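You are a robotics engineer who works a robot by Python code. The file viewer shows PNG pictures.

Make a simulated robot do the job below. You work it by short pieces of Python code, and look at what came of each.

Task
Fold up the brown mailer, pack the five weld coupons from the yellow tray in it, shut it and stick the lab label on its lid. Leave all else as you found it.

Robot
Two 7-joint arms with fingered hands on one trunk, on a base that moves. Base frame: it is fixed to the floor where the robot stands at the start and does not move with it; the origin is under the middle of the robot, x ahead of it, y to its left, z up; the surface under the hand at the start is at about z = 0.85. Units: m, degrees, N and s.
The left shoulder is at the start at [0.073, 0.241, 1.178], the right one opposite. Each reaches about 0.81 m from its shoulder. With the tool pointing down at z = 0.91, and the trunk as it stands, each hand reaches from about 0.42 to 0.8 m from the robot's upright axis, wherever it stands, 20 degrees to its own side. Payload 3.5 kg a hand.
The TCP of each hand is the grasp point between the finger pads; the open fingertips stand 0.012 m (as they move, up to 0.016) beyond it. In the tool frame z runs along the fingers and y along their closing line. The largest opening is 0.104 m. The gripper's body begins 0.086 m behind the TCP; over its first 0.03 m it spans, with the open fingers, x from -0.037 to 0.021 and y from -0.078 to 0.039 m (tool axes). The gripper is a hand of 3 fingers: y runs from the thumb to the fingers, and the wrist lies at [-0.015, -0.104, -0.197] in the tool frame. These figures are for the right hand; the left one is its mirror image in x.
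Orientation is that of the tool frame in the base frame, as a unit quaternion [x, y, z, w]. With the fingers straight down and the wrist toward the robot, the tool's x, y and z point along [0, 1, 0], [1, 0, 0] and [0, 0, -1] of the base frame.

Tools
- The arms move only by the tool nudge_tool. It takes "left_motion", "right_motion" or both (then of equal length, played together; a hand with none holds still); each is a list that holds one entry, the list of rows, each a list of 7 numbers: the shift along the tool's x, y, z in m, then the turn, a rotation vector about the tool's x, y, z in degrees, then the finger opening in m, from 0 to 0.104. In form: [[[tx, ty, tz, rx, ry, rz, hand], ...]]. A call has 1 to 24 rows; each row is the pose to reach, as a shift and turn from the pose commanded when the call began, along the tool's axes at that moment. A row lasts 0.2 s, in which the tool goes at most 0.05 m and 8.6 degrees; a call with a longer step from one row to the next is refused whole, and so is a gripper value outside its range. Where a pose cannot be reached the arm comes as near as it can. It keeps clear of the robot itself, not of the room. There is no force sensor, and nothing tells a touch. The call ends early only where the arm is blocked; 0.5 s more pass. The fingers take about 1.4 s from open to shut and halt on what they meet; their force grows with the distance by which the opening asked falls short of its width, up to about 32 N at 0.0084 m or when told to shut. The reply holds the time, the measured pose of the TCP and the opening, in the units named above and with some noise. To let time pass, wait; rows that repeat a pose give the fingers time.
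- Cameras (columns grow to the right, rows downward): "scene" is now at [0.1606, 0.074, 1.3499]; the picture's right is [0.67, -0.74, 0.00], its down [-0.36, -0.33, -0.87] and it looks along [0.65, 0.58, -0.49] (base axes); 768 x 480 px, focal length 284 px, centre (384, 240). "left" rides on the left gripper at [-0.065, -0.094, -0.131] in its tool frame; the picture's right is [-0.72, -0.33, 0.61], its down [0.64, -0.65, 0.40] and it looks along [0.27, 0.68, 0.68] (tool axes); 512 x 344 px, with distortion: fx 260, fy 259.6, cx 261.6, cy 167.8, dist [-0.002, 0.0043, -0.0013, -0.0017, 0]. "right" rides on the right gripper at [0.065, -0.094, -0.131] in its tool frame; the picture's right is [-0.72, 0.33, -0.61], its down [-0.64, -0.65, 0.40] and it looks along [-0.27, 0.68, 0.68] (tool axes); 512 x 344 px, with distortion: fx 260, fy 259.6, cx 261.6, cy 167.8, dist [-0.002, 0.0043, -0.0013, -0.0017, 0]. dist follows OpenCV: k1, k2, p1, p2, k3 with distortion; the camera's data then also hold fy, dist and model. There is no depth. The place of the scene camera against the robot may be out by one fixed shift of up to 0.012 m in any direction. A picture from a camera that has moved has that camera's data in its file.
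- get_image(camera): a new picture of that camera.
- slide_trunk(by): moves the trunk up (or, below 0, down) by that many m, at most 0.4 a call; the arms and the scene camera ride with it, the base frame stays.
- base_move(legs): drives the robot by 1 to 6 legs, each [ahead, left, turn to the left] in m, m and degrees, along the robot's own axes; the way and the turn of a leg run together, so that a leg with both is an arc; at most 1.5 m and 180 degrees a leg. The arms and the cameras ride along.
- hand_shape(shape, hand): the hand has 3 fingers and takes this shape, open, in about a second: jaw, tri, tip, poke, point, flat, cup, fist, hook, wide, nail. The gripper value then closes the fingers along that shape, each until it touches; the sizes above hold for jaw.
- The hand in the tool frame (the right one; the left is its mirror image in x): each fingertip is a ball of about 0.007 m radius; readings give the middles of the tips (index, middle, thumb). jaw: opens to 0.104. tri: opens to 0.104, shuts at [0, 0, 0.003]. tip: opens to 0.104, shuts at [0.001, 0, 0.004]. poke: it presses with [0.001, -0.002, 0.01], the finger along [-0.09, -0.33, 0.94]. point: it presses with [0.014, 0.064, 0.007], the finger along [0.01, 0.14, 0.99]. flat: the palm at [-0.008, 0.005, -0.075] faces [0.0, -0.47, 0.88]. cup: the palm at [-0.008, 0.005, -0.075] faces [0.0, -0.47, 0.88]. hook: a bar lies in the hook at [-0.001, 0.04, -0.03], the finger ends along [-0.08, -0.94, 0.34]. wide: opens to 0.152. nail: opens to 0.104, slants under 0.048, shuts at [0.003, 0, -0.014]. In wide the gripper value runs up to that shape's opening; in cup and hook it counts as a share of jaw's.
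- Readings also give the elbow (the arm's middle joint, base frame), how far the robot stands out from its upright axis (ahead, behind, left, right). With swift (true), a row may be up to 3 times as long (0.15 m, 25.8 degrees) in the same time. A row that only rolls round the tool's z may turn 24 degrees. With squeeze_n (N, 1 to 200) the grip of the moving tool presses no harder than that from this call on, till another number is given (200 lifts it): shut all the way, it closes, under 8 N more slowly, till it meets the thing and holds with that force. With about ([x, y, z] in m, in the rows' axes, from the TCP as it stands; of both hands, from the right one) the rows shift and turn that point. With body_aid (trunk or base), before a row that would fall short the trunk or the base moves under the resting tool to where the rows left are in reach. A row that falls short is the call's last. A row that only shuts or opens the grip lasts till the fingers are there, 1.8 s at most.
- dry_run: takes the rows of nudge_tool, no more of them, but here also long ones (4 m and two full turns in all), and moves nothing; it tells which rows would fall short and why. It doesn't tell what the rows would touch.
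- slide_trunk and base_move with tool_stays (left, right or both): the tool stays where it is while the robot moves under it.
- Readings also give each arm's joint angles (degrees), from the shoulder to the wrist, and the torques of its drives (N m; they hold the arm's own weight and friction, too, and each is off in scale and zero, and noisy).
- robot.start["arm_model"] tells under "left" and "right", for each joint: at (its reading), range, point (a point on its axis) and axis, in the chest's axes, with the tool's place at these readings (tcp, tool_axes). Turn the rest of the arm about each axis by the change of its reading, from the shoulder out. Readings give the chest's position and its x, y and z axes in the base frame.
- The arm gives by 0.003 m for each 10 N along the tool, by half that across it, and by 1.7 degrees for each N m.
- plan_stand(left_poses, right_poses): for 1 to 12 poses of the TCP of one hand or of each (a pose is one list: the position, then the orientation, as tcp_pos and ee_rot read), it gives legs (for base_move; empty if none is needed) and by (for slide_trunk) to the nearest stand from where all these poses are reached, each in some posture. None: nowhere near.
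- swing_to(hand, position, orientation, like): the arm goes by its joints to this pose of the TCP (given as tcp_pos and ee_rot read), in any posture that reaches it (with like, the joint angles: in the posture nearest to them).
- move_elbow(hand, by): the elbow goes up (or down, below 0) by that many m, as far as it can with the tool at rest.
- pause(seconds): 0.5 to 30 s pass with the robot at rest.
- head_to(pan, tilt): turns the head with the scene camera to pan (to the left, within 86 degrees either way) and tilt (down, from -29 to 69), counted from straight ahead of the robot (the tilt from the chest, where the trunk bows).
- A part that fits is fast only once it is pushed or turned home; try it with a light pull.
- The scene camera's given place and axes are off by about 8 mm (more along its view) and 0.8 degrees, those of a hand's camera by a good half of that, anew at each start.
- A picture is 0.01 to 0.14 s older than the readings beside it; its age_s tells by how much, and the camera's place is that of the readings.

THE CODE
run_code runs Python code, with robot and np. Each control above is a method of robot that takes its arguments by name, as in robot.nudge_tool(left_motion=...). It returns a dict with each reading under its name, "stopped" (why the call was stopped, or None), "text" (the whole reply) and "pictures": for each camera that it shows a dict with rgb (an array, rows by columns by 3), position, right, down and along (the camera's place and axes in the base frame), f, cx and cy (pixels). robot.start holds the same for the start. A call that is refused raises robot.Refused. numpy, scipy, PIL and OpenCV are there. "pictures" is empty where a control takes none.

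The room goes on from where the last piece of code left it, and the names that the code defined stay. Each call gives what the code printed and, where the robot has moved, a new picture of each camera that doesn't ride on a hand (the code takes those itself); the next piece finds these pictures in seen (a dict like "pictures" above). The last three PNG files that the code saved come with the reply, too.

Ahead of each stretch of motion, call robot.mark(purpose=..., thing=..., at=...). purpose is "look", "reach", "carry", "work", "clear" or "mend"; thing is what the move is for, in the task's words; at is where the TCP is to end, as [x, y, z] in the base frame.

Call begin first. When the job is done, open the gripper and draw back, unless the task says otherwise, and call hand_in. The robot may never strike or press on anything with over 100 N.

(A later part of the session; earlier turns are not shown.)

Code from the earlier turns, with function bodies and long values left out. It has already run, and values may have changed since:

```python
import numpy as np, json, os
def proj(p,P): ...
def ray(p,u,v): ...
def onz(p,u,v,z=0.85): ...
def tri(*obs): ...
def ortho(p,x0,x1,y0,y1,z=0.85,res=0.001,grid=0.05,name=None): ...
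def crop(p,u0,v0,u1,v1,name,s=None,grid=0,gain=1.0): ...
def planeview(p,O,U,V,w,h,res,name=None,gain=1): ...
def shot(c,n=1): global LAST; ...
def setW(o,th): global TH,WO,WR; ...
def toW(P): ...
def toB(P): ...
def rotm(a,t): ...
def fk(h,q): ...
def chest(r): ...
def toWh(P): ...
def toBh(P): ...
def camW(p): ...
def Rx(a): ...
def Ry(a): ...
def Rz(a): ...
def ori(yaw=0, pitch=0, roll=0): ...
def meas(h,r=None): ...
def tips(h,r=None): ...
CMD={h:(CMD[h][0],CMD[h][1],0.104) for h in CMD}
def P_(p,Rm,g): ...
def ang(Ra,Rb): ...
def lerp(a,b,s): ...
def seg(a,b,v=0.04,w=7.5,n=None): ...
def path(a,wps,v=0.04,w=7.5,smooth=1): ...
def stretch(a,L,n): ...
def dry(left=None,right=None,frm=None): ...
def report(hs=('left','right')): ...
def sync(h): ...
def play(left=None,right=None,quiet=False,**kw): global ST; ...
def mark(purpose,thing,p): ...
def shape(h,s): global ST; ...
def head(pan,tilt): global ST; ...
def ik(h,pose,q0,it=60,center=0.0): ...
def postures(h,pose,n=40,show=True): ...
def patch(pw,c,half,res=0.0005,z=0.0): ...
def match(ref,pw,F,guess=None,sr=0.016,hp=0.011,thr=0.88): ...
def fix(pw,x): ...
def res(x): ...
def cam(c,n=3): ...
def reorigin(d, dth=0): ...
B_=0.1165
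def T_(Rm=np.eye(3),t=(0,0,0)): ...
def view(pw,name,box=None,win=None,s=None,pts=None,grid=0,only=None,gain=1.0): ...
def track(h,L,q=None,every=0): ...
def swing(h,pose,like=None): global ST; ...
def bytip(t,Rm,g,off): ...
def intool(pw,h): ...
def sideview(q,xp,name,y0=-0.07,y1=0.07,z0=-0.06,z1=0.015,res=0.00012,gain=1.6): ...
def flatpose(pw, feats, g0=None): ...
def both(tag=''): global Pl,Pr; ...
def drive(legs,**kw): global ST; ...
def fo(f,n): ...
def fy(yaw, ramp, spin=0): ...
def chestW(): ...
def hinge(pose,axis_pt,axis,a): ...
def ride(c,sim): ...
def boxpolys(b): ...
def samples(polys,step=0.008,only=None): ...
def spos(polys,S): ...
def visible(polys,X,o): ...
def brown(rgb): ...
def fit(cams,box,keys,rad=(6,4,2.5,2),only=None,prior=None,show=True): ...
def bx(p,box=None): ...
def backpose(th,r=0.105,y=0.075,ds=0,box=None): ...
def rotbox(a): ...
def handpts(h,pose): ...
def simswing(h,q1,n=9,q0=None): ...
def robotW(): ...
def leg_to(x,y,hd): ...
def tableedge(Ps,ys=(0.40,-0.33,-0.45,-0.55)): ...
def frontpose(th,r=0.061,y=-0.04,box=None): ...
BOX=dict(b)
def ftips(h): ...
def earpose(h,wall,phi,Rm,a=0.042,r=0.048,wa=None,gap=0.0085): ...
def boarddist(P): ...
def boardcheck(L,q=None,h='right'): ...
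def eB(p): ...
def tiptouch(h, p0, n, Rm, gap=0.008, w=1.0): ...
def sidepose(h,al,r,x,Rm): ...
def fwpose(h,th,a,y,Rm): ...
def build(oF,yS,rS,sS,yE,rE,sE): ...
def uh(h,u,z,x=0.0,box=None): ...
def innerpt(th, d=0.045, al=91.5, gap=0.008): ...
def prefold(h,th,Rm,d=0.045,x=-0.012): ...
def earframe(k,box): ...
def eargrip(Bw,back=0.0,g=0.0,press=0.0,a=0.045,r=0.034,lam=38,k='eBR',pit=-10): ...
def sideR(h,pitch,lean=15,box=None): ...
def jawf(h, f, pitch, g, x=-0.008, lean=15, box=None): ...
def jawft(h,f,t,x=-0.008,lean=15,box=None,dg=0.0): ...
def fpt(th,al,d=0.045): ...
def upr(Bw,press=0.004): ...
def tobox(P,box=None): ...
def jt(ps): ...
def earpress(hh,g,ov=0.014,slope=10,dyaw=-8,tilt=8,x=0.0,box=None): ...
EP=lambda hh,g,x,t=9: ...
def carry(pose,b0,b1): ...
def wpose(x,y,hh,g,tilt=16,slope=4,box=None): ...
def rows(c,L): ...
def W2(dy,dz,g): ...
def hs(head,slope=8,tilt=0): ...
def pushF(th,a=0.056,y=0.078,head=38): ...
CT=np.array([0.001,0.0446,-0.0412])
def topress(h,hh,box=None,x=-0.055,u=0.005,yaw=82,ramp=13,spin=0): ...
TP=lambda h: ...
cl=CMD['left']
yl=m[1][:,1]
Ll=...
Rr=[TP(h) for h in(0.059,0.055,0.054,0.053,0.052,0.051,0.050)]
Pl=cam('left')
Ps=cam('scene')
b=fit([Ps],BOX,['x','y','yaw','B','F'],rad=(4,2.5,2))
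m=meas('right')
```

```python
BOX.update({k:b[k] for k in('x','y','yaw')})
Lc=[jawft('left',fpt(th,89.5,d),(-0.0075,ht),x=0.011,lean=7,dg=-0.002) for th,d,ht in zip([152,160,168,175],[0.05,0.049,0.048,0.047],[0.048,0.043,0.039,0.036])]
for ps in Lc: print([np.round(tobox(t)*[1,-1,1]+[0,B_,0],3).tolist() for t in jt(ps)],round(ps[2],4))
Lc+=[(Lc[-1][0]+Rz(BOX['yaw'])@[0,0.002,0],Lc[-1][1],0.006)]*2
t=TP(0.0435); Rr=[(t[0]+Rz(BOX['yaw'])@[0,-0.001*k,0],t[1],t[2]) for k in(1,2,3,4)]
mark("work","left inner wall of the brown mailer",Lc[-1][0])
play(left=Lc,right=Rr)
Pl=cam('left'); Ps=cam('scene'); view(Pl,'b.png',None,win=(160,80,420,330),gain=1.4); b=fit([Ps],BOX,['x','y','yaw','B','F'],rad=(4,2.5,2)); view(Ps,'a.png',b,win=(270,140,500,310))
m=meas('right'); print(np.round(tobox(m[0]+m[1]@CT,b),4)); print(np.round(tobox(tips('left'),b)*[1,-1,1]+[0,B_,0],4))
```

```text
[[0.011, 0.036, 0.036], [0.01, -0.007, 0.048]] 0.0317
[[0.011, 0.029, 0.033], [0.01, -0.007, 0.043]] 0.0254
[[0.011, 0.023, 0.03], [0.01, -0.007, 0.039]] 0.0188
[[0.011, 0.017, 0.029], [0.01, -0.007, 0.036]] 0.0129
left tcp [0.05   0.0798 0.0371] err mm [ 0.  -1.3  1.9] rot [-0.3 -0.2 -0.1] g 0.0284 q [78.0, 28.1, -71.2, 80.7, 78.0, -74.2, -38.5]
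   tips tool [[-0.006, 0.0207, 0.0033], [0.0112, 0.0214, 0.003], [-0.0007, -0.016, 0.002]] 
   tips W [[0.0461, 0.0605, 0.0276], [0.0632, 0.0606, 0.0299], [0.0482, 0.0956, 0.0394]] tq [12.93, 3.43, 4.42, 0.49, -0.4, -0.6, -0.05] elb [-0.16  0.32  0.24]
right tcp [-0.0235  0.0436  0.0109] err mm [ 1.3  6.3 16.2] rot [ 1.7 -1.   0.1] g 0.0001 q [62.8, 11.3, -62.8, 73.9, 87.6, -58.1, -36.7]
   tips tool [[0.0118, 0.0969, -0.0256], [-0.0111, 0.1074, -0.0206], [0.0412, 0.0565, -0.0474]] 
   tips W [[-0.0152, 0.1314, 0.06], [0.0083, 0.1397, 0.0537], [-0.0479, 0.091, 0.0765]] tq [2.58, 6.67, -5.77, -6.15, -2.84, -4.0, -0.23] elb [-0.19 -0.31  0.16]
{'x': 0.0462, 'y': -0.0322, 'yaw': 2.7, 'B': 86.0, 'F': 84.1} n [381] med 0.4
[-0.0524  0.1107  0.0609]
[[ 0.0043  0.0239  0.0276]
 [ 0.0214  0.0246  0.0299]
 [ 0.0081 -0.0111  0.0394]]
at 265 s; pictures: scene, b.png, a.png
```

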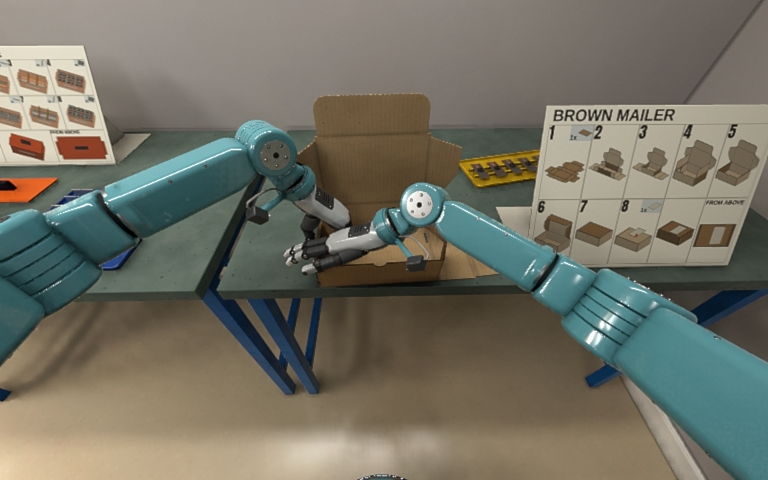

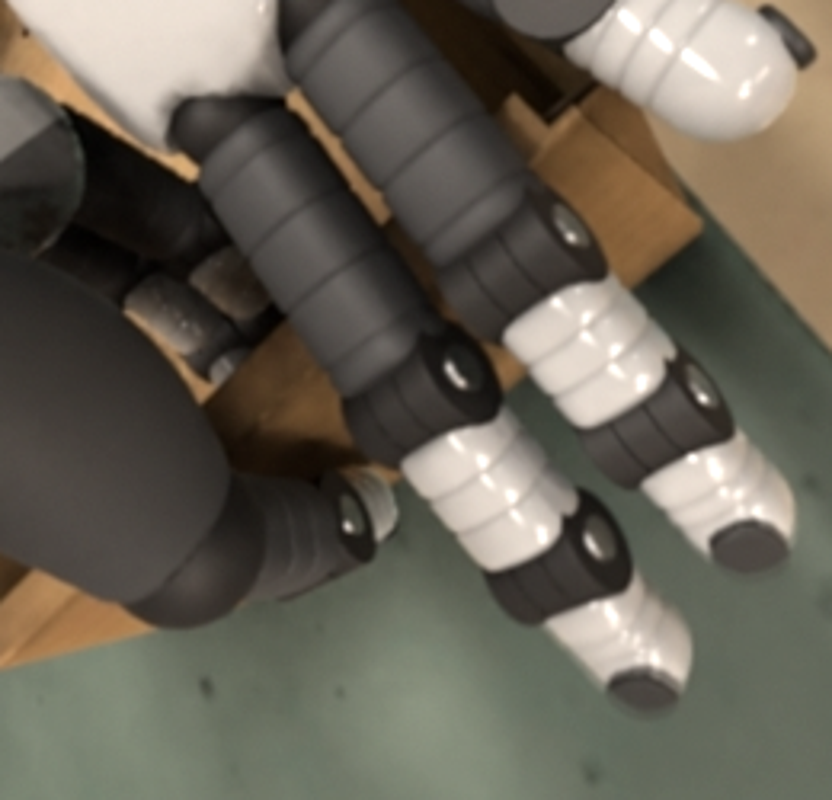

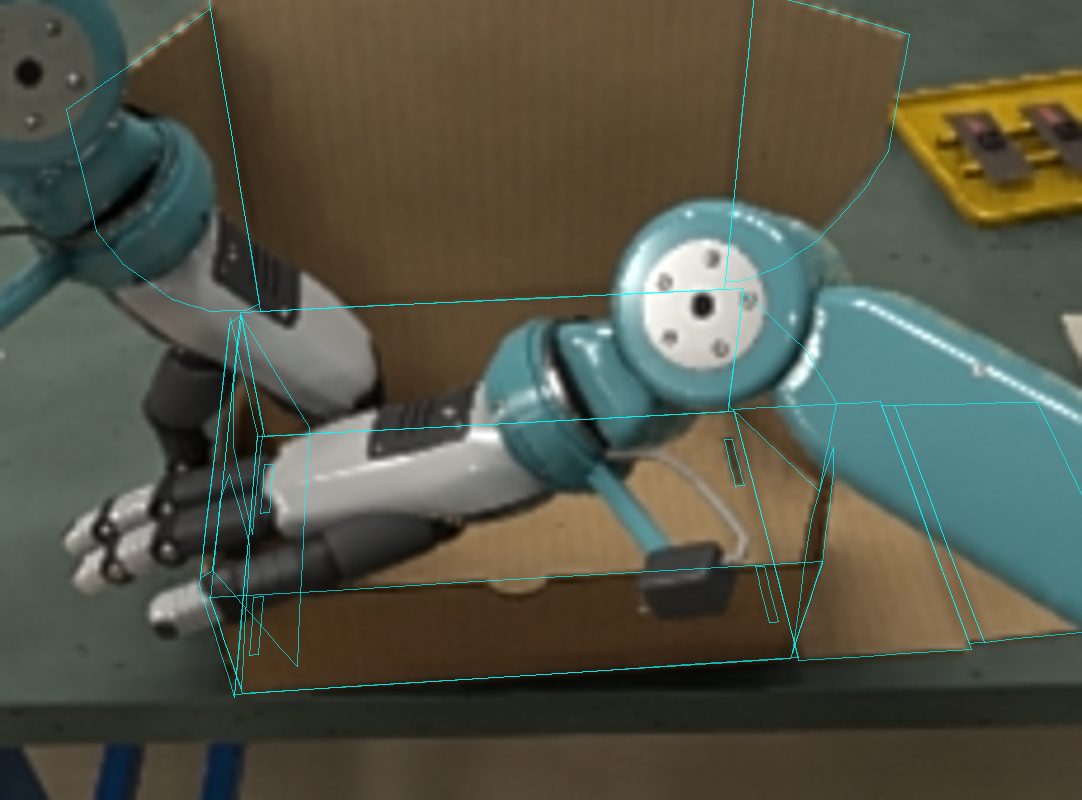

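```python
Pr=cam('right',8); Pl=cam('left',8)
bb=dict(b); bb.update(oL=85,sL=78,iL=89)
view(Pr,'a.png',bb,gain=1.5); view(Pr,'b.png',None,win=(280,60,440,200),gain=3)
view(Pl,'c.png',None,win=(290,85,380,160),gain=2.5)
ST=robot.pause(seconds=0.5); report()
```

```text
left tcp [0.05   0.0801 0.0369] err mm [ 0.1 -1.   1.7] rot [-0.3 -0.2 -0.1] g 0.0284 q [78.0, 28.1, -71.3, 80.7, 78.0, -74.2, -38.5]
   tips tool [[-0.006, 0.0207, 0.0033], [0.0112, 0.0214, 0.003], [-0.0007, -0.016, 0.002]] 
   tips W [[0.0461, 0.0608, 0.0274], [0.0632, 0.0609, 0.0297], [0.0482, 0.0959, 0.0392]] tq [13.24, 3.01, 4.44, 0.73, -0.44, -0.5, -0.06] elb [-0.16  0.32  0.24]
right tcp [-0.023   0.0436  0.0114] err mm [ 1.8  6.3 16.7] rot [ 1.8 -1.6  0.4] g 0.0959 q [62.8, 11.3, -62.7, 74.0, 87.6, -58.0, -37.1]
   tips tool [[0.0127, 0.0955, -0.0253], [-0.0112, 0.1069, -0.0194], [0.0413, 0.0561, -0.047]] 
   tips W [[-0.0167, 0.1302, 0.0603], [0.0079, 0.1396, 0.0534], [-0.0484, 0.0905, 0.0763]] tq [1.61, 6.7, -5.82, -6.14, -2.57, -4.13, -0.02] elb [-0.19 -0.31  0.16]
at 271 s; pictures: scene, a.png, b.png, c.png
```

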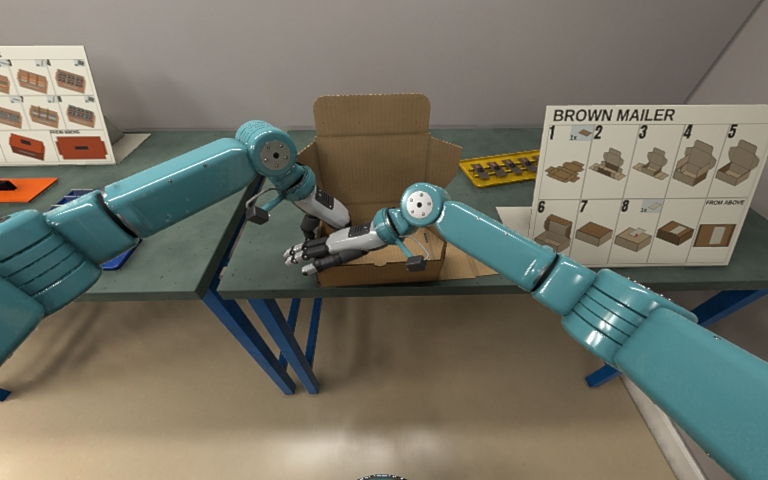

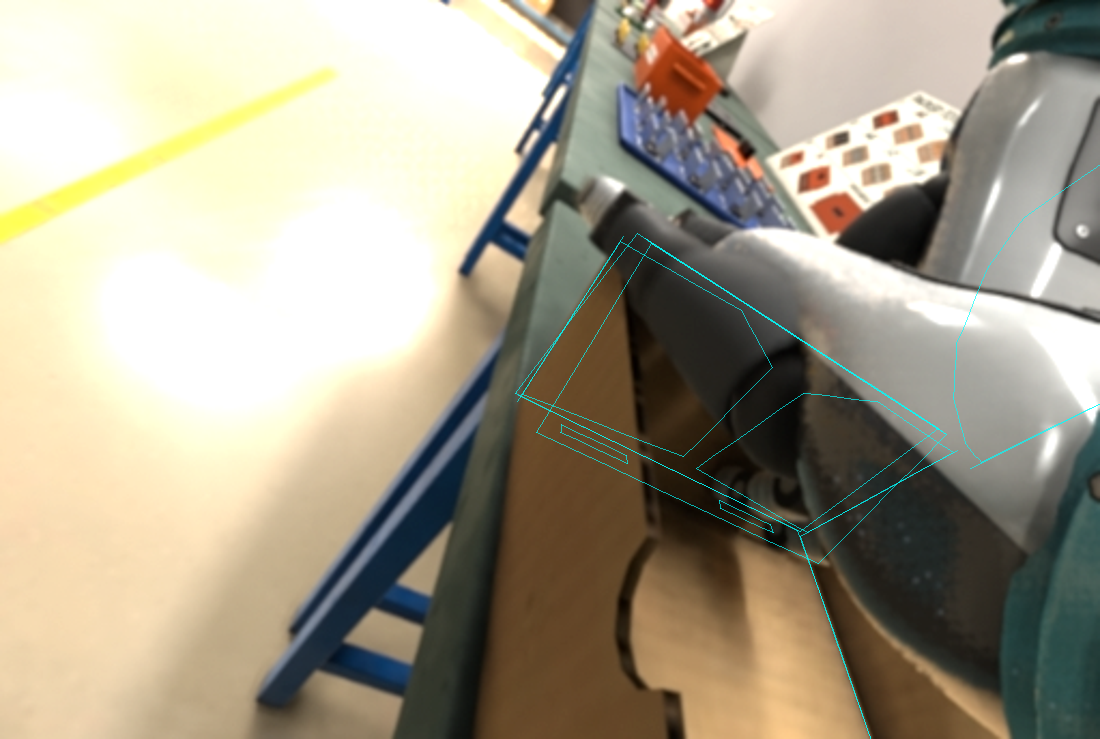

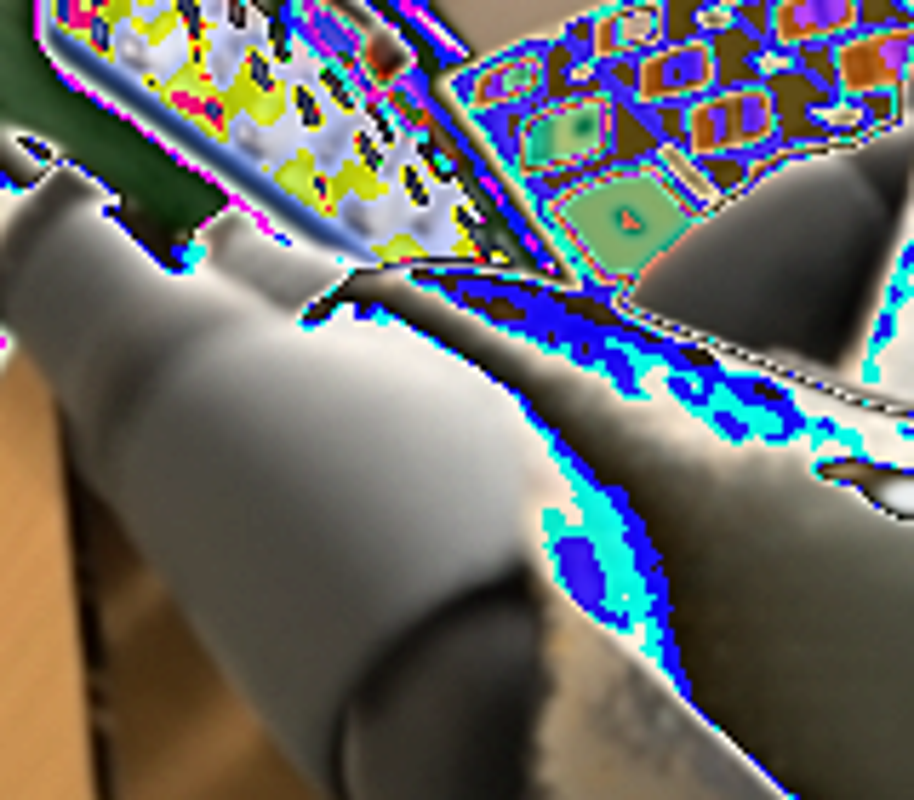

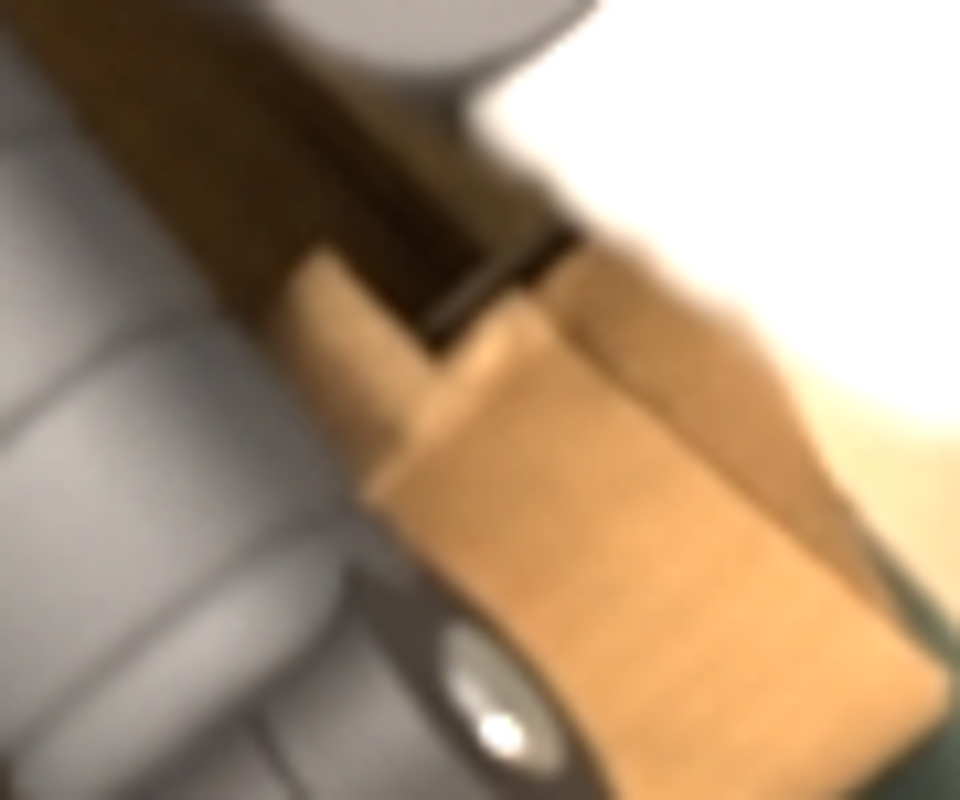

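```python
import time
import inspect
ps=cam('scene',4); pl=cam('left',4); pr=cam('right',4)
c=proj(ps,bx([0,0.05,0.04],BOX)); print(c)
view(ps,'s.png',win=(int(c[0]-110),int(c[1]-80),int(c[0]+130),int(c[1]+80)),gain=1.3)
view(pl,'l.png',gain=1.3)
view(pr,'r.png',gain=1.3)
for h in('left','right'):
    print(h, [np.round(tobox(t,BOX),4) for t in tips(h)])
print(ST['text'])
```

```text
[352.61623034 243.75169376]
left [array([0.0053, 0.0922, 0.0274]), array([0.0224, 0.0915, 0.0297]), array([0.0092, 0.1272, 0.0392])]
right [array([-0.0538,  0.1648,  0.0603]), array([-0.0288,  0.1729,  0.0534]), array([-0.0875,  0.1268,  0.0763])]
clock: 271.1
left_tcp_pos: [0.1777, 0.6688, 0.8869]
left_ee_rot: [0.963, 0.222, 0.031, -0.147]
left_gripper_width: 0.0284
left_shape: jaw
left_fingertips: [[-0.006, 0.0207, 0.0033], [0.0112, 0.0214, 0.003], [-0.0007, -0.016, 0.002]]
left_joint angles: [78.0, 28.1, -71.3, 80.7, 78.0, -74.2, -38.5]
left_joint torques: [13.24, 3.01, 4.44, 0.73, -0.44, -0.5, -0.06]
left_elbow: [-0.1089, 0.8139, 1.0871]
right_tcp_pos: [0.1238, 0.6076, 0.8614]
right_ee_rot: [-0.117, 0.983, 0.109, -0.095]
right_gripper_width: 0.0959
right_shape: flat
right_fingertips: [[0.0127, 0.0955, -0.0253], [-0.0112, 0.1069, -0.0194], [0.0413, 0.0561, -0.047]]
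right_joint angles: [62.8, 11.3, -62.7, 74.0, 87.6, -58.0, -37.1]
right_joint torques: [1.61, 6.7, -5.82, -6.14, -2.57, -4.13, -0.02]
right_elbow: [0.0975, 0.2187, 1.012]
trunk travel left (down, up): [-0.274, 0.48]
robot x, y, heading: [-0.3009, 0.3621, 20.3]
stands out: [0.599, 0.24, 0.433, 0.35]
chest position: [-0.2543, 0.3807, 1.1808]
chest axes: [[0.9286, 0.3406, -0.1475], [-0.3444, 0.9388, 0.0], [0.1384, 0.0508, 0.9891]]
head pan, tilt: [0.1, 47.0]
at 275 s; pictures: s.png, l.png, r.png
```

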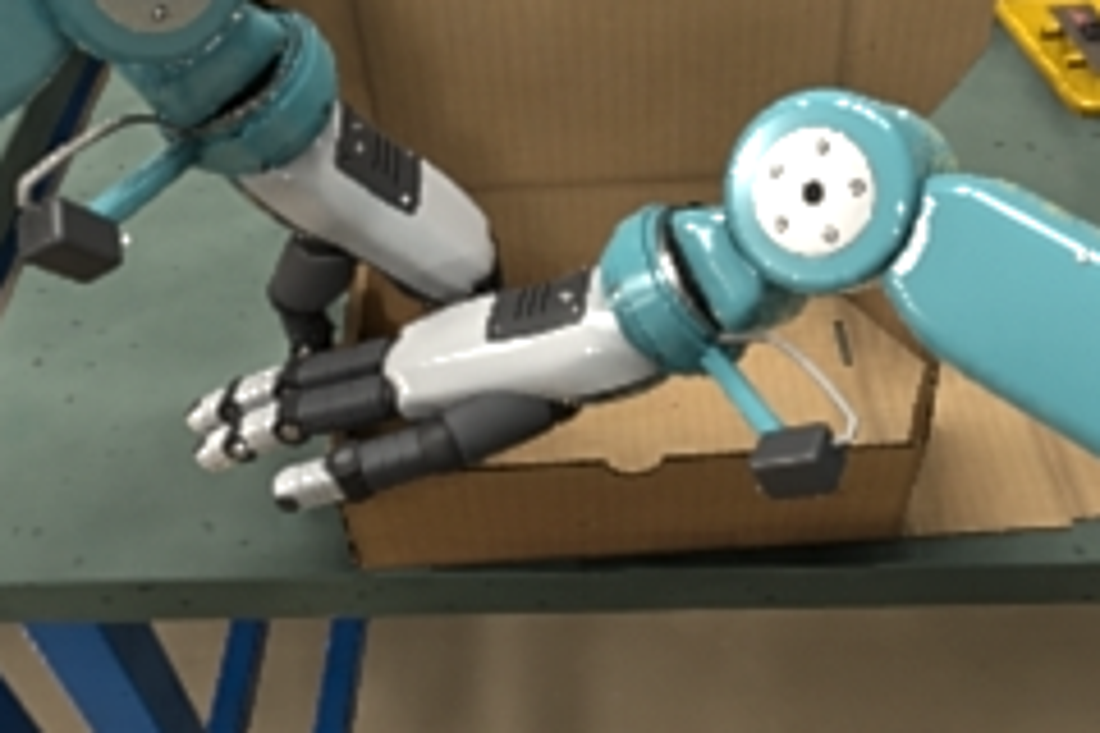

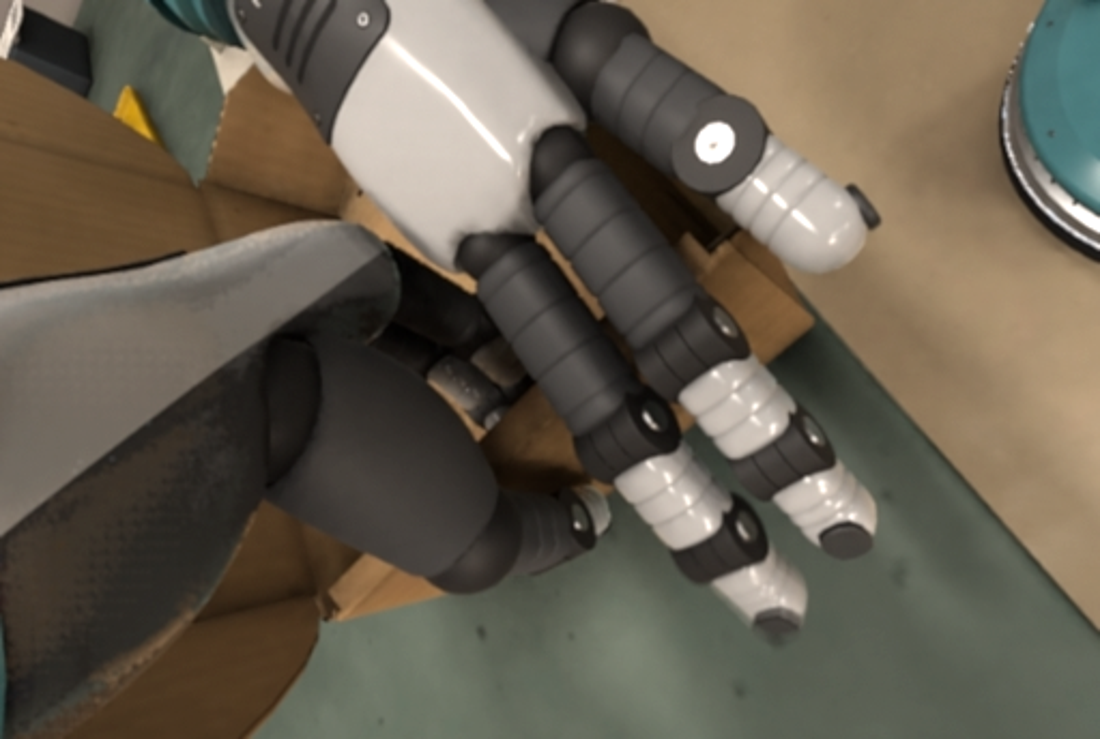

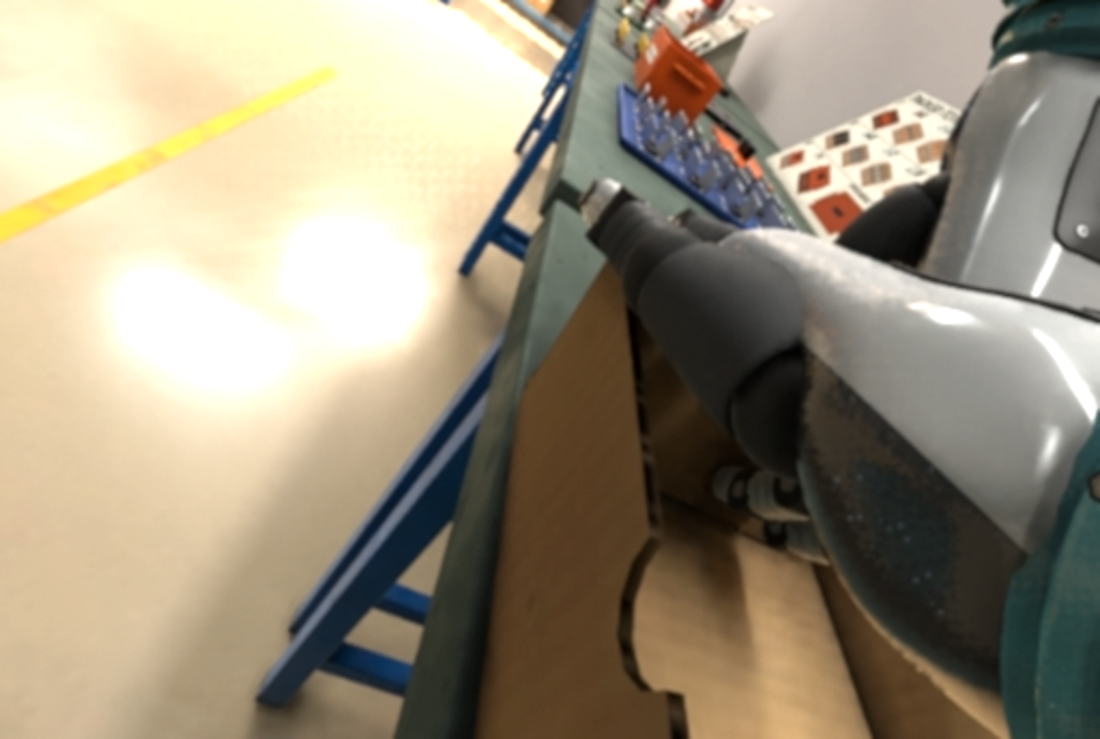

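```python
pr=cam('right',12)
def gam(p,g=0.55):
    q=dict(p); q['rgb']=(255*(p['rgb']/255.0)**g).astype(np.uint8); return q
view(gam(pr),'r.png',win=(270,110,430,300))
b=dict(BOX); b.update(sL=78,iL=87)
view(gam(pr),'r2.png',box=b,win=(270,110,430,300),pts=tips('left'))
pl=cam('left',12)
view(gam(pl),'l.png',win=(130,60,400,310))
print(pr['position'],tobox(pr['position'],BOX))
```

```text
[-0.08586155 -0.0739292   0.12882815] [-0.13346737 -0.03547849  0.12882815]
at 282 s; pictures: r.png, r2.png, l.png
```

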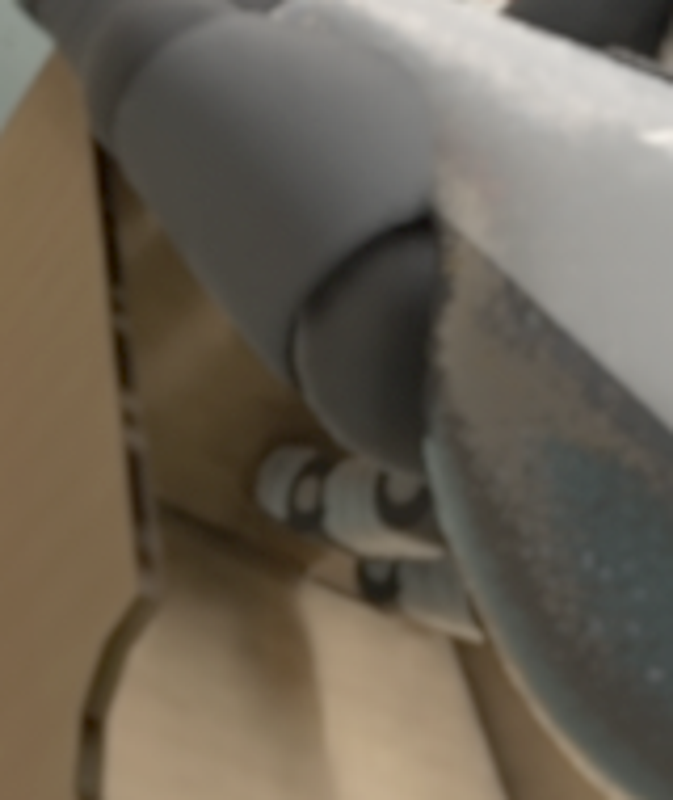

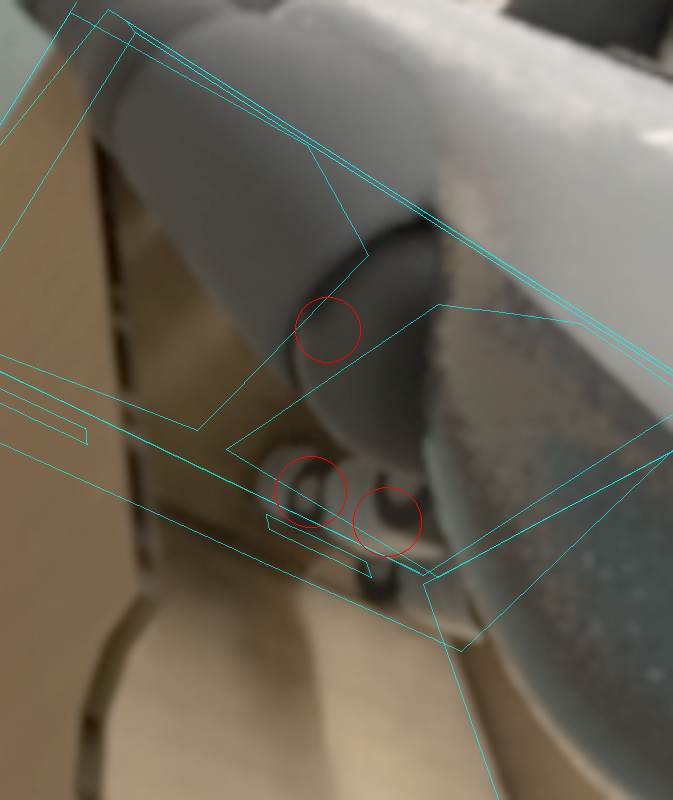

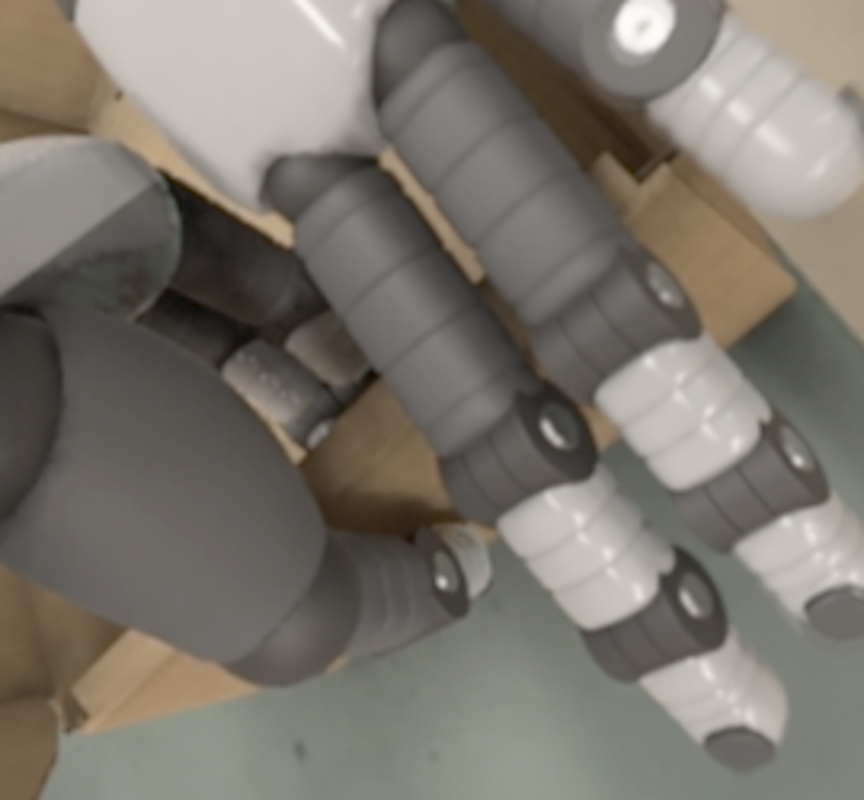

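```python
c0=CMD['right']; print(np.round(c0[0],4), np.round(TP(0.0435)[0],4))
up=lambda p,dz:(p[0]+np.array([0,0,dz]),p[1],p[2])
mark('work','brown mailer: left inner wall',up(c0,0.02)[0])
lc=CMD['left']
for dz in (0.010,0.019):
    play(left=[(lc[0],lc[1],0.0)]*3,right=seg(CMD['right'],up(c0,dz),n=3))
    print(dz,ST['left_gripper_width'],[np.round(tobox(t,BOX),4) for t in tips('left')],np.round(tobox(tips('right')[0],BOX),4))
```

```text
[-0.0248  0.0374 -0.0053] [-0.025   0.0414 -0.0053]
left tcp [0.0502 0.0821 0.0356] err mm [0.2 1.  0.4] rot [-0.3 -0.1 -0.1] g 0.0247 q [78.0, 28.1, -71.3, 80.7, 78.0, -74.3, -38.5]
   tips tool [[-0.0059, 0.0201, 0.0043], [0.0107, 0.0199, 0.0035], [-0.001, -0.0148, 0.0024]] 
   tips W [[0.0464, 0.0637, 0.0253], [0.0628, 0.0645, 0.0282], [0.0482, 0.0969, 0.0372]] tq [13.68, 3.05, 4.96, 0.54, -0.46, -0.34, -0.03] elb [-0.16  0.32  0.24]
right tcp [-0.0235  0.0423  0.0151] err mm [ 1.3  5.  10.4] rot [ 1.  -1.2  0.3] g 0.0 q [63.5, 11.4, -62.9, 74.8, 87.1, -58.8, -35.4]
   tips tool [[0.0106, 0.0933, -0.0208], [-0.0106, 0.1057, -0.0181], [0.0385, 0.0567, -0.0469]] 
   tips W [[-0.0158, 0.1283, 0.0575], [0.0067, 0.1382, 0.0541], [-0.0457, 0.0904, 0.0791]] tq [4.45, 5.28, -2.57, -3.69, -1.54, -3.38, -0.01] elb [-0.19 -0.31  0.17]
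0.01 0.0247 [array([0.0058, 0.0951, 0.0253]), array([0.0221, 0.095 , 0.0282]), array([0.0093, 0.1281, 0.0372])] [-0.053   0.1629  0.0575]
left tcp [0.05   0.0812 0.0354] err mm [0.1 0.2 0.2] rot [-0.  -0.  -0.1] g 0.0209 q [78.0, 28.2, -71.3, 80.8, 78.0, -74.4, -38.4]
   tips tool [[-0.0054, 0.0172, 0.004], [0.0108, 0.0172, 0.0031], [-0.001, -0.0127, 0.0016]] 
   tips W [[0.0465, 0.0656, 0.0262], [0.0625, 0.0662, 0.029], [0.0482, 0.0938, 0.0372]] tq [13.45, 2.43, 5.14, 0.77, -0.25, 0.04, -0.05] elb [-0.16  0.33  0.24]
right tcp [-0.0248  0.0372  0.015 ] err mm [-0.  -0.2  1.3] rot [-0.1 -0.3  0.2] g 0.0 q [64.5, 12.2, -64.3, 75.1, 87.8, -59.0, -34.2]
   tips tool [[0.0124, 0.0969, -0.0246], [-0.0118, 0.1032, -0.0196], [0.0403, 0.0576, -0.0471]] 
   tips W [[-0.0168, 0.1268, 0.0603], [0.0072, 0.1307, 0.0524], [-0.0474, 0.0876, 0.0791]] tq [9.3, 0.21, 4.72, 2.81, 0.37, 0.33, 0.1] elb [-0.19 -0.31  0.17]
0.019 0.0209 [array([0.006 , 0.097 , 0.0262]), array([0.0219, 0.0967, 0.029 ]), array([0.0091, 0.1251, 0.0372])] [-0.0541  0.1614  0.0603]
at 284 s; pictures: scene
```

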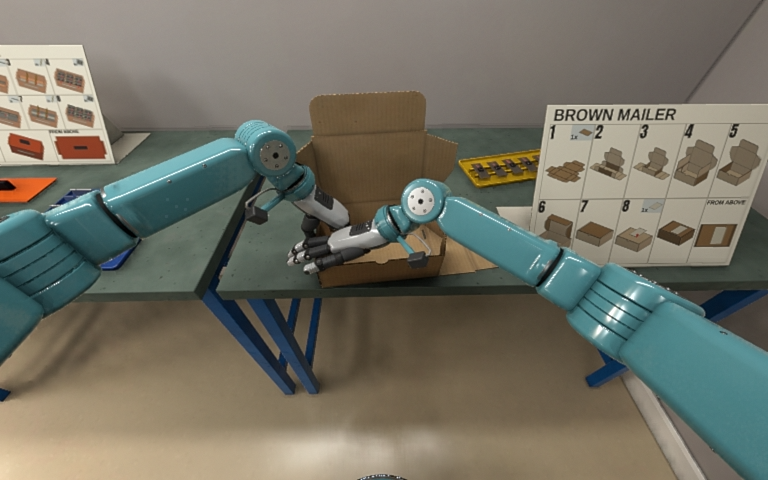

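```python
play(left=[(lc[0],lc[1],0.0)]*4,right=seg(CMD['right'],up(c0,0.027),n=2))
print(ST['left_gripper_width'],[np.round(tobox(t,BOX),4) for t in tips('left')],np.round(tobox(tips('right')[0],BOX),4))
pr=cam('right',8); view(gam(pr),'r.png',win=(240,110,430,300))
pl=cam('left',8); view(gam(pl),'l.png',win=(130,60,400,310))
```

```text
left tcp [0.049  0.0808 0.0348] err mm [-0.9 -0.3 -0.4] rot [-0.  -0.1 -0.2] g 0.0109 q [77.9, 28.4, -71.2, 81.1, 78.0, -74.3, -38.4]
   tips tool [[-0.0038, 0.0121, 0.0033], [0.0128, 0.0112, 0.0035], [0.0, -0.0078, 0.0009]] 
   tips W [[0.0466, 0.0699, 0.0279], [0.063, 0.0717, 0.03], [0.0485, 0.0885, 0.0361]] tq [14.0, 1.35, 5.34, 1.13, -0.03, 0.23, 0.0] elb [-0.16  0.32  0.24]
right tcp [-0.025   0.0378  0.0223] err mm [-0.2  0.4  0.6] rot [ 0.  -0.2  0.1] g 0.0958 q [65.1, 12.5, -64.0, 76.3, 87.7, -59.5, -32.8]
   tips tool [[0.011, 0.0959, -0.0235], [-0.0105, 0.1058, -0.0206], [0.0403, 0.0576, -0.0471]] 
   tips W [[-0.0157, 0.1264, 0.0663], [0.0066, 0.1336, 0.0616], [-0.0474, 0.0881, 0.0865]] tq [10.13, -0.93, 4.9, 4.11, 0.58, 0.6, 0.02] elb [-0.19 -0.31  0.17]
0.0109 [array([0.0062, 0.1013, 0.0279]), array([0.0227, 0.1022, 0.03  ]), array([0.0091, 0.1198, 0.0361])] [-0.053   0.1609  0.0663]
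at 287 s; pictures: scene, r.png, l.png
```

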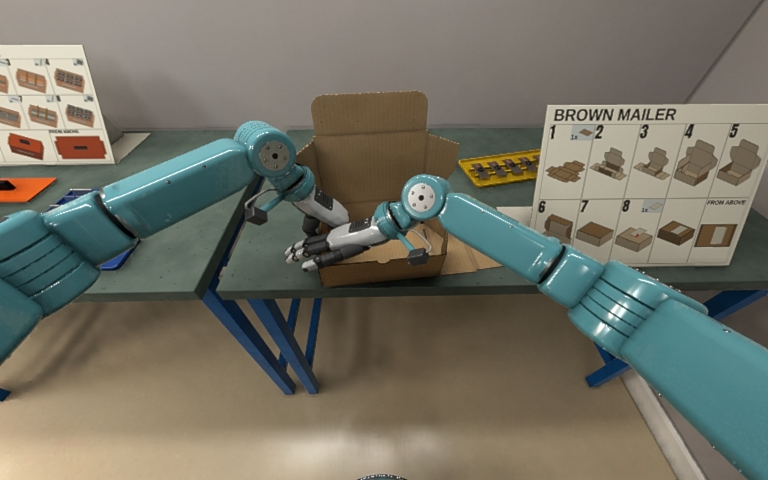

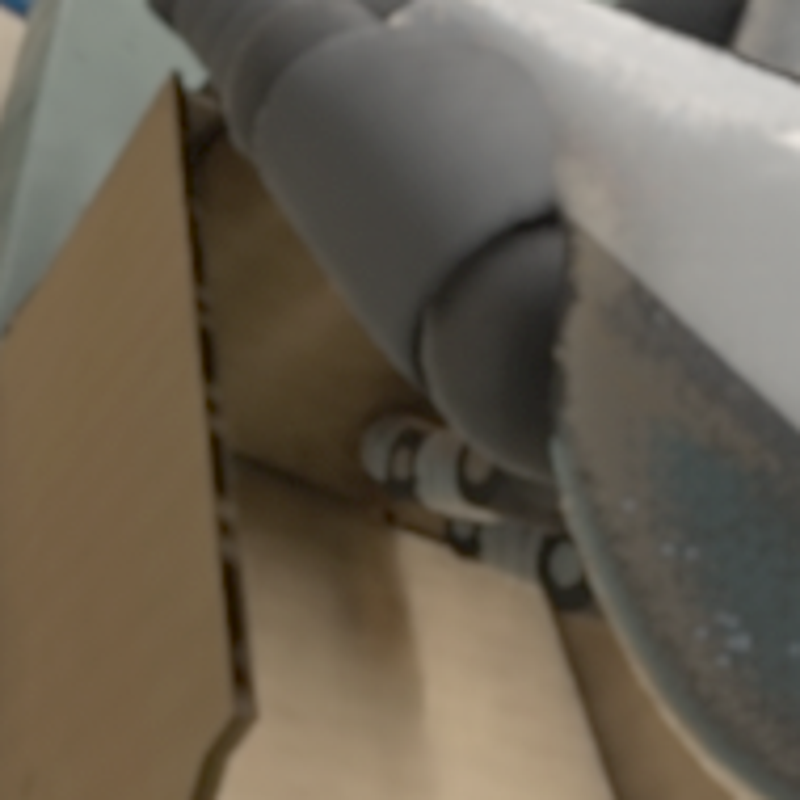

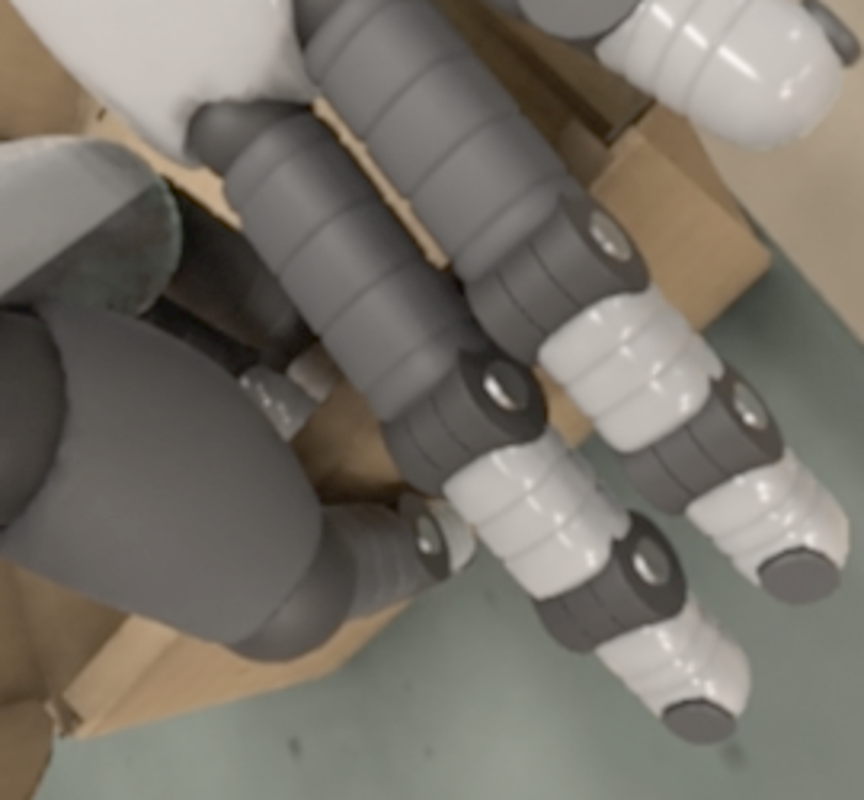

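```python
print(list(ST.keys())); print(ST['text'][-400:])
KNOWN=set(ST.keys())
_play0=play
def play(left=None,right=None,quiet=False,**kw):
    global ST
    n=max(len(x) for x in(left,right) if x)
    LL={h:L+[L[-1]]*(n-len(L)) for h,L in(('left',left),('right',right)) if L}
    k=int(np.ceil(n/24)); sz=int(np.ceil(n/k))
    for i in range(0,n,sz):
        a={h+'_motion':[rows(CMD[h],L[i:i+sz])] for h,L in LL.items()}
        ST=robot.nudge_tool(**a,**kw)
        for h,L in LL.items(): CMD[h]=L[i:i+sz][-1]
        extra=[l for l in ST['text'].split('\n') if not l.startswith(('clock','left_','right_','trunk travel','robot x','stands out','chest ','head pan'))]
        if extra: print('TEXT',extra)
        if ST['stopped']:
            print('STOPPED',ST['stopped'],'in chunk from row',i); report(LL.keys()); return False
    if not quiet: report(LL.keys())
    return True
mark('work','brown mailer: left wall top',up(c0,0.006)[0])
play(left=[(lc[0],lc[1],0.0)]*5,right=seg(CMD['right'],up(c0,0.007),n=4))
print(ST['left_gripper_width'],[np.round(tobox(t,BOX),4) for t in tips('left')],np.round(tobox(tips('right')[0],BOX),4))
print(set(ST.keys())-KNOWN)
pr=cam('right',8); view(gam(pr),'r.png',win=(240,110,430,300))
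pl=cam('left',8); view(gam(pl),'l.png',win=(130,60,400,310))
```

```text
['stopped', 'text', 'clock', 'left_tcp_pos', 'left_ee_rot', 'left_gripper_width', 'left_shape', 'left_fingertips', 'left_joint angles', 'left_joint torques', 'left_elbow', 'right_tcp_pos', 'right_ee_rot', 'right_gripper_width', 'right_shape', 'right_fingertips', 'right_joint angles', 'right_joint torques', 'right_elbow', "left joints allow a turn about the tool's z of", "right joints allow a turn about the tool's z of", 'trunk travel left (down, up)', 'robot x, y, heading', 'stands out', 'chest position', 'chest axes', 'head pan, tilt', 'pictures']
llow a turn about the tool's z of: [60.0, -110.0]
right joints allow a turn about the tool's z of: [130.0, -50.0]
trunk travel left (down, up): [-0.274, 0.48]
robot x, y, heading: [-0.3009, 0.3621, 20.3]
stands out: [0.6, 0.24, 0.434, 0.355]
chest position: [-0.2517, 0.381, 1.1796]
chest axes: [[0.9283, 0.3405, -0.1494], [-0.3443, 0.9388, 0.0], [0.1403, 0.0514, 0.9888]]
head pan, tilt: [0.1, 47.0]
TEXT ["left joints allow a turn about the tool's z of: [60.0, -100.0]", "right joints allow a turn about the tool's z of: [150.0, -40.0]"]
left tcp [0.0487 0.0809 0.0349] err mm [-1.2 -0.2 -0.3] rot [-0.4 -0.1 -0.1] g 0.0087 q [77.8, 28.4, -71.2, 80.9, 78.1, -74.2, -38.5]
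   tips tool [[-0.008, 0.011, 0.0032], [0.0107, 0.0116, 0.0028], [-0.0009, -0.0077, 0.0008]] 
   tips W [[0.042, 0.0708, 0.0279], [0.0606, 0.0711, 0.0304], [0.0473, 0.0885, 0.0361]] tq [15.91, 0.15, 6.57, 2.61, 0.29, 0.79, 0.03] elb [-0.16  0.32  0.24]
right tcp [-0.0231  0.041   0.0125] err mm [ 1.7  3.6 10.8] rot [ 1.6 -1.2  0.1] g 0.0958 q [63.2, 12.1, -63.3, 75.0, 88.1, -57.7, -36.2]
   tips tool [[0.0111, 0.0962, -0.0244], [-0.0113, 0.106, -0.0206], [0.0431, 0.0556, -0.047]] 
   tips W [[-0.0145, 0.1284, 0.0601], [0.0086, 0.1357, 0.055], [-0.0497, 0.0879, 0.0776]] tq [3.5, 2.74, -2.92, -1.63, -1.32, -2.24, 0.09] elb [-0.2  -0.31  0.16]
0.0087 [array([0.0018, 0.1025, 0.0279]), array([0.0203, 0.1017, 0.0304]), array([0.0079, 0.1198, 0.0361])] [-0.0517  0.1628  0.0601]
set()
at 289 s; pictures: scene, r.png, l.png
```

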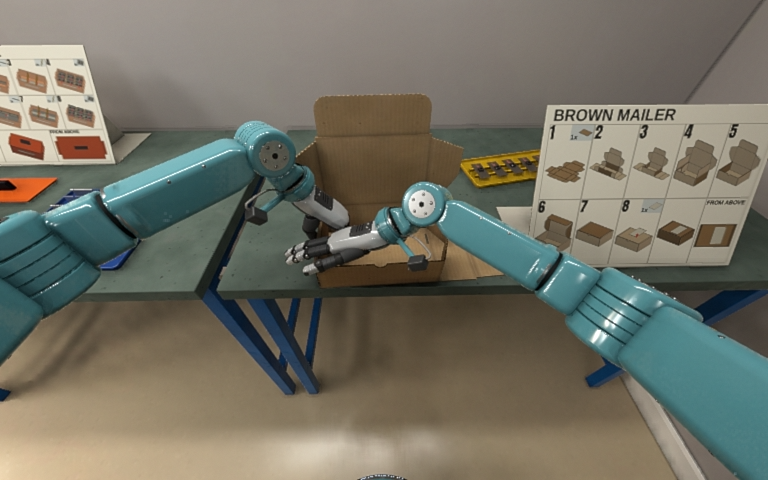

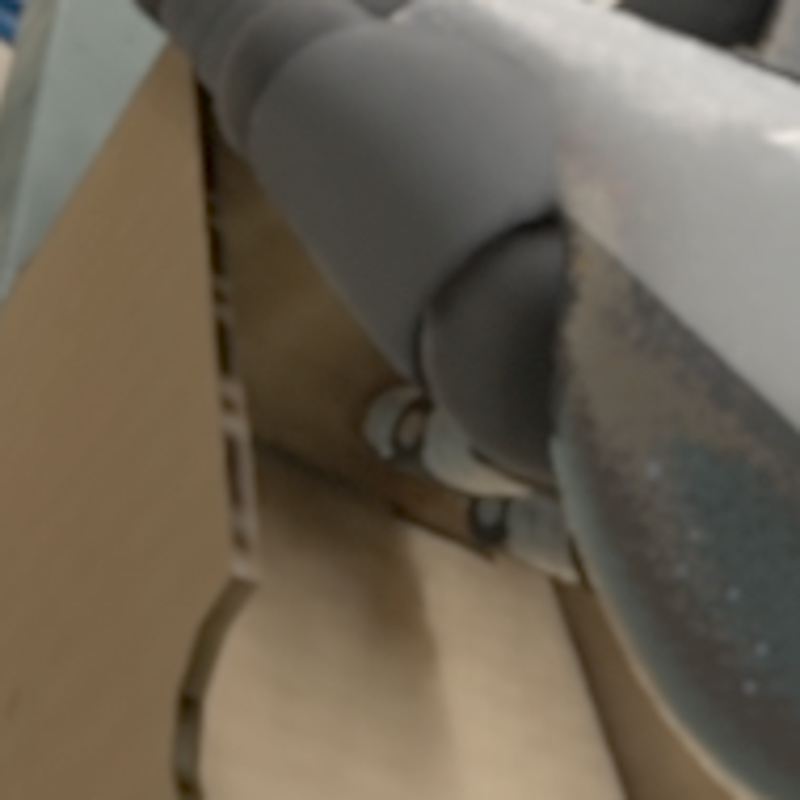

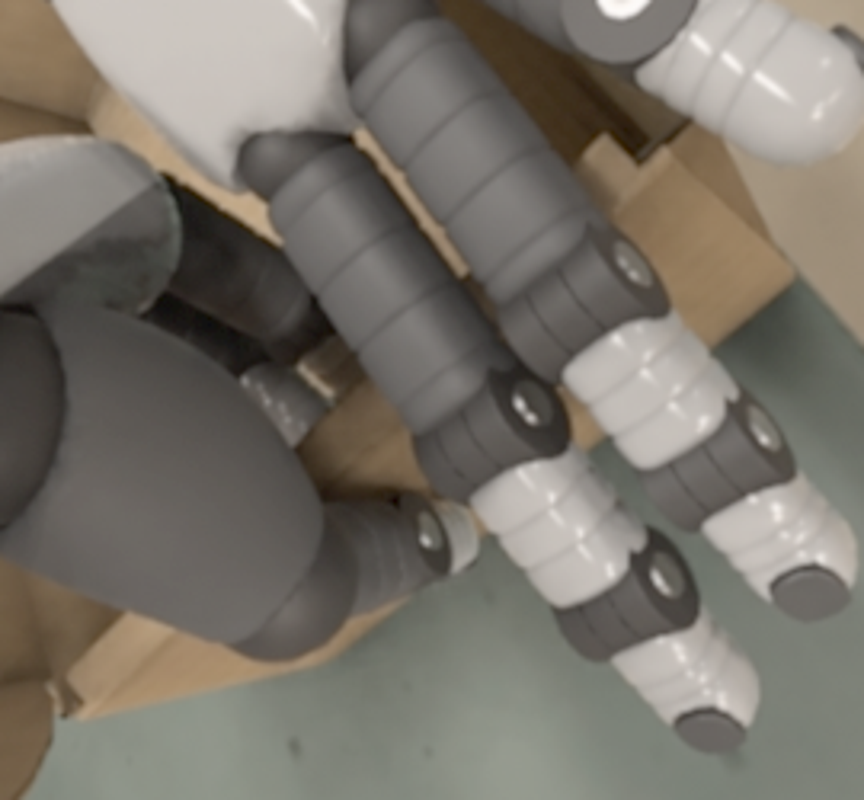

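```python
import re
def play(left=None,right=None,quiet=False,**kw):
    global ST
    n=max(len(x) for x in(left,right) if x)
    LL={h:L+[L[-1]]*(n-len(L)) for h,L in(('left',left),('right',right)) if L}
    k=int(np.ceil(n/24)); sz=int(np.ceil(n/k))
    for i in range(0,n,sz):
        a={h+'_motion':[rows(CMD[h],L[i:i+sz])] for h,L in LL.items()}
        ST=robot.nudge_tool(**a,**kw)
        for h,L in LL.items(): CMD[h]=L[i:i+sz][-1]
        extra=[l for l in ST['text'].split('\n') if not l.startswith(('clock','left_','right_','trunk travel','robot x','stands out','chest ','head pan','left joints allow','right joints allow'))]
        if extra: print('TEXT',extra)
        if ST['stopped']:
            print('STOPPED',ST['stopped'],'in chunk from row',i); report(LL.keys()); return False
    if not quiet: report(LL.keys())
    return True
tgt=up(c0,0.055)
mark('clear','brown mailer: left wall (check that the tabs hold)',tgt[0])
Lr=seg(CMD['right'],tgt,n=3)
play(left=[(lc[0],lc[1],0.0)]*2+[(lc[0],lc[1],0.036)]*2,right=Lr)
print(ST['left_gripper_width'],[np.round(tobox(t,BOX),4) for t in tips('left')])
pr=cam('right',8); view(gam(pr),'r.png',win=(200,90,430,320))
pl=cam('left',8); view(gam(pl),'l.png',win=(130,60,400,310))
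ps=cam('scene',4);view(gam(ps,0.7),'s.png',win=(260,150,520,310))
```

```text
left tcp [0.05   0.0816 0.0344] err mm [ 0.   0.5 -0.8] rot [-0.  -0.1 -0.1] g 0.0357 q [78.0, 28.4, -71.2, 81.1, 78.0, -74.5, -38.3]
   tips tool [[-0.0058, 0.0255, 0.0045], [0.0112, 0.0244, 0.0029], [-0.0004, -0.0217, 0.0021]] 
   tips W [[0.0468, 0.0581, 0.0224], [0.0634, 0.0596, 0.0263], [0.048, 0.103, 0.0383]] tq [13.48, 0.04, 5.4, 1.54, 0.18, 0.39, -0.01] elb [-0.16  0.32  0.24]
right tcp [-0.0256  0.0376  0.0495] err mm [-0.8  0.2 -0.2] rot [-0.1 -0.1  0.2] g 0.0958 q [66.9, 12.9, -62.6, 78.7, 87.6, -61.8, -29.6]
   tips tool [[0.0111, 0.0962, -0.0244], [-0.0099, 0.1057, -0.0193], [0.0402, 0.0561, -0.0476]] 
   tips W [[-0.0163, 0.1264, 0.0943], [0.005, 0.1338, 0.0875], [-0.0481, 0.0864, 0.1139]] tq [10.39, -1.06, 5.05, 4.09, 0.46, 0.64, 0.09] elb [-0.19 -0.32  0.18]
0.0357 [array([0.0059, 0.0895, 0.0224]), array([0.0225, 0.0901, 0.0263]), array([0.0094, 0.1342, 0.0383])]
at 291 s; pictures: scene, r.png, l.png, s.png
```

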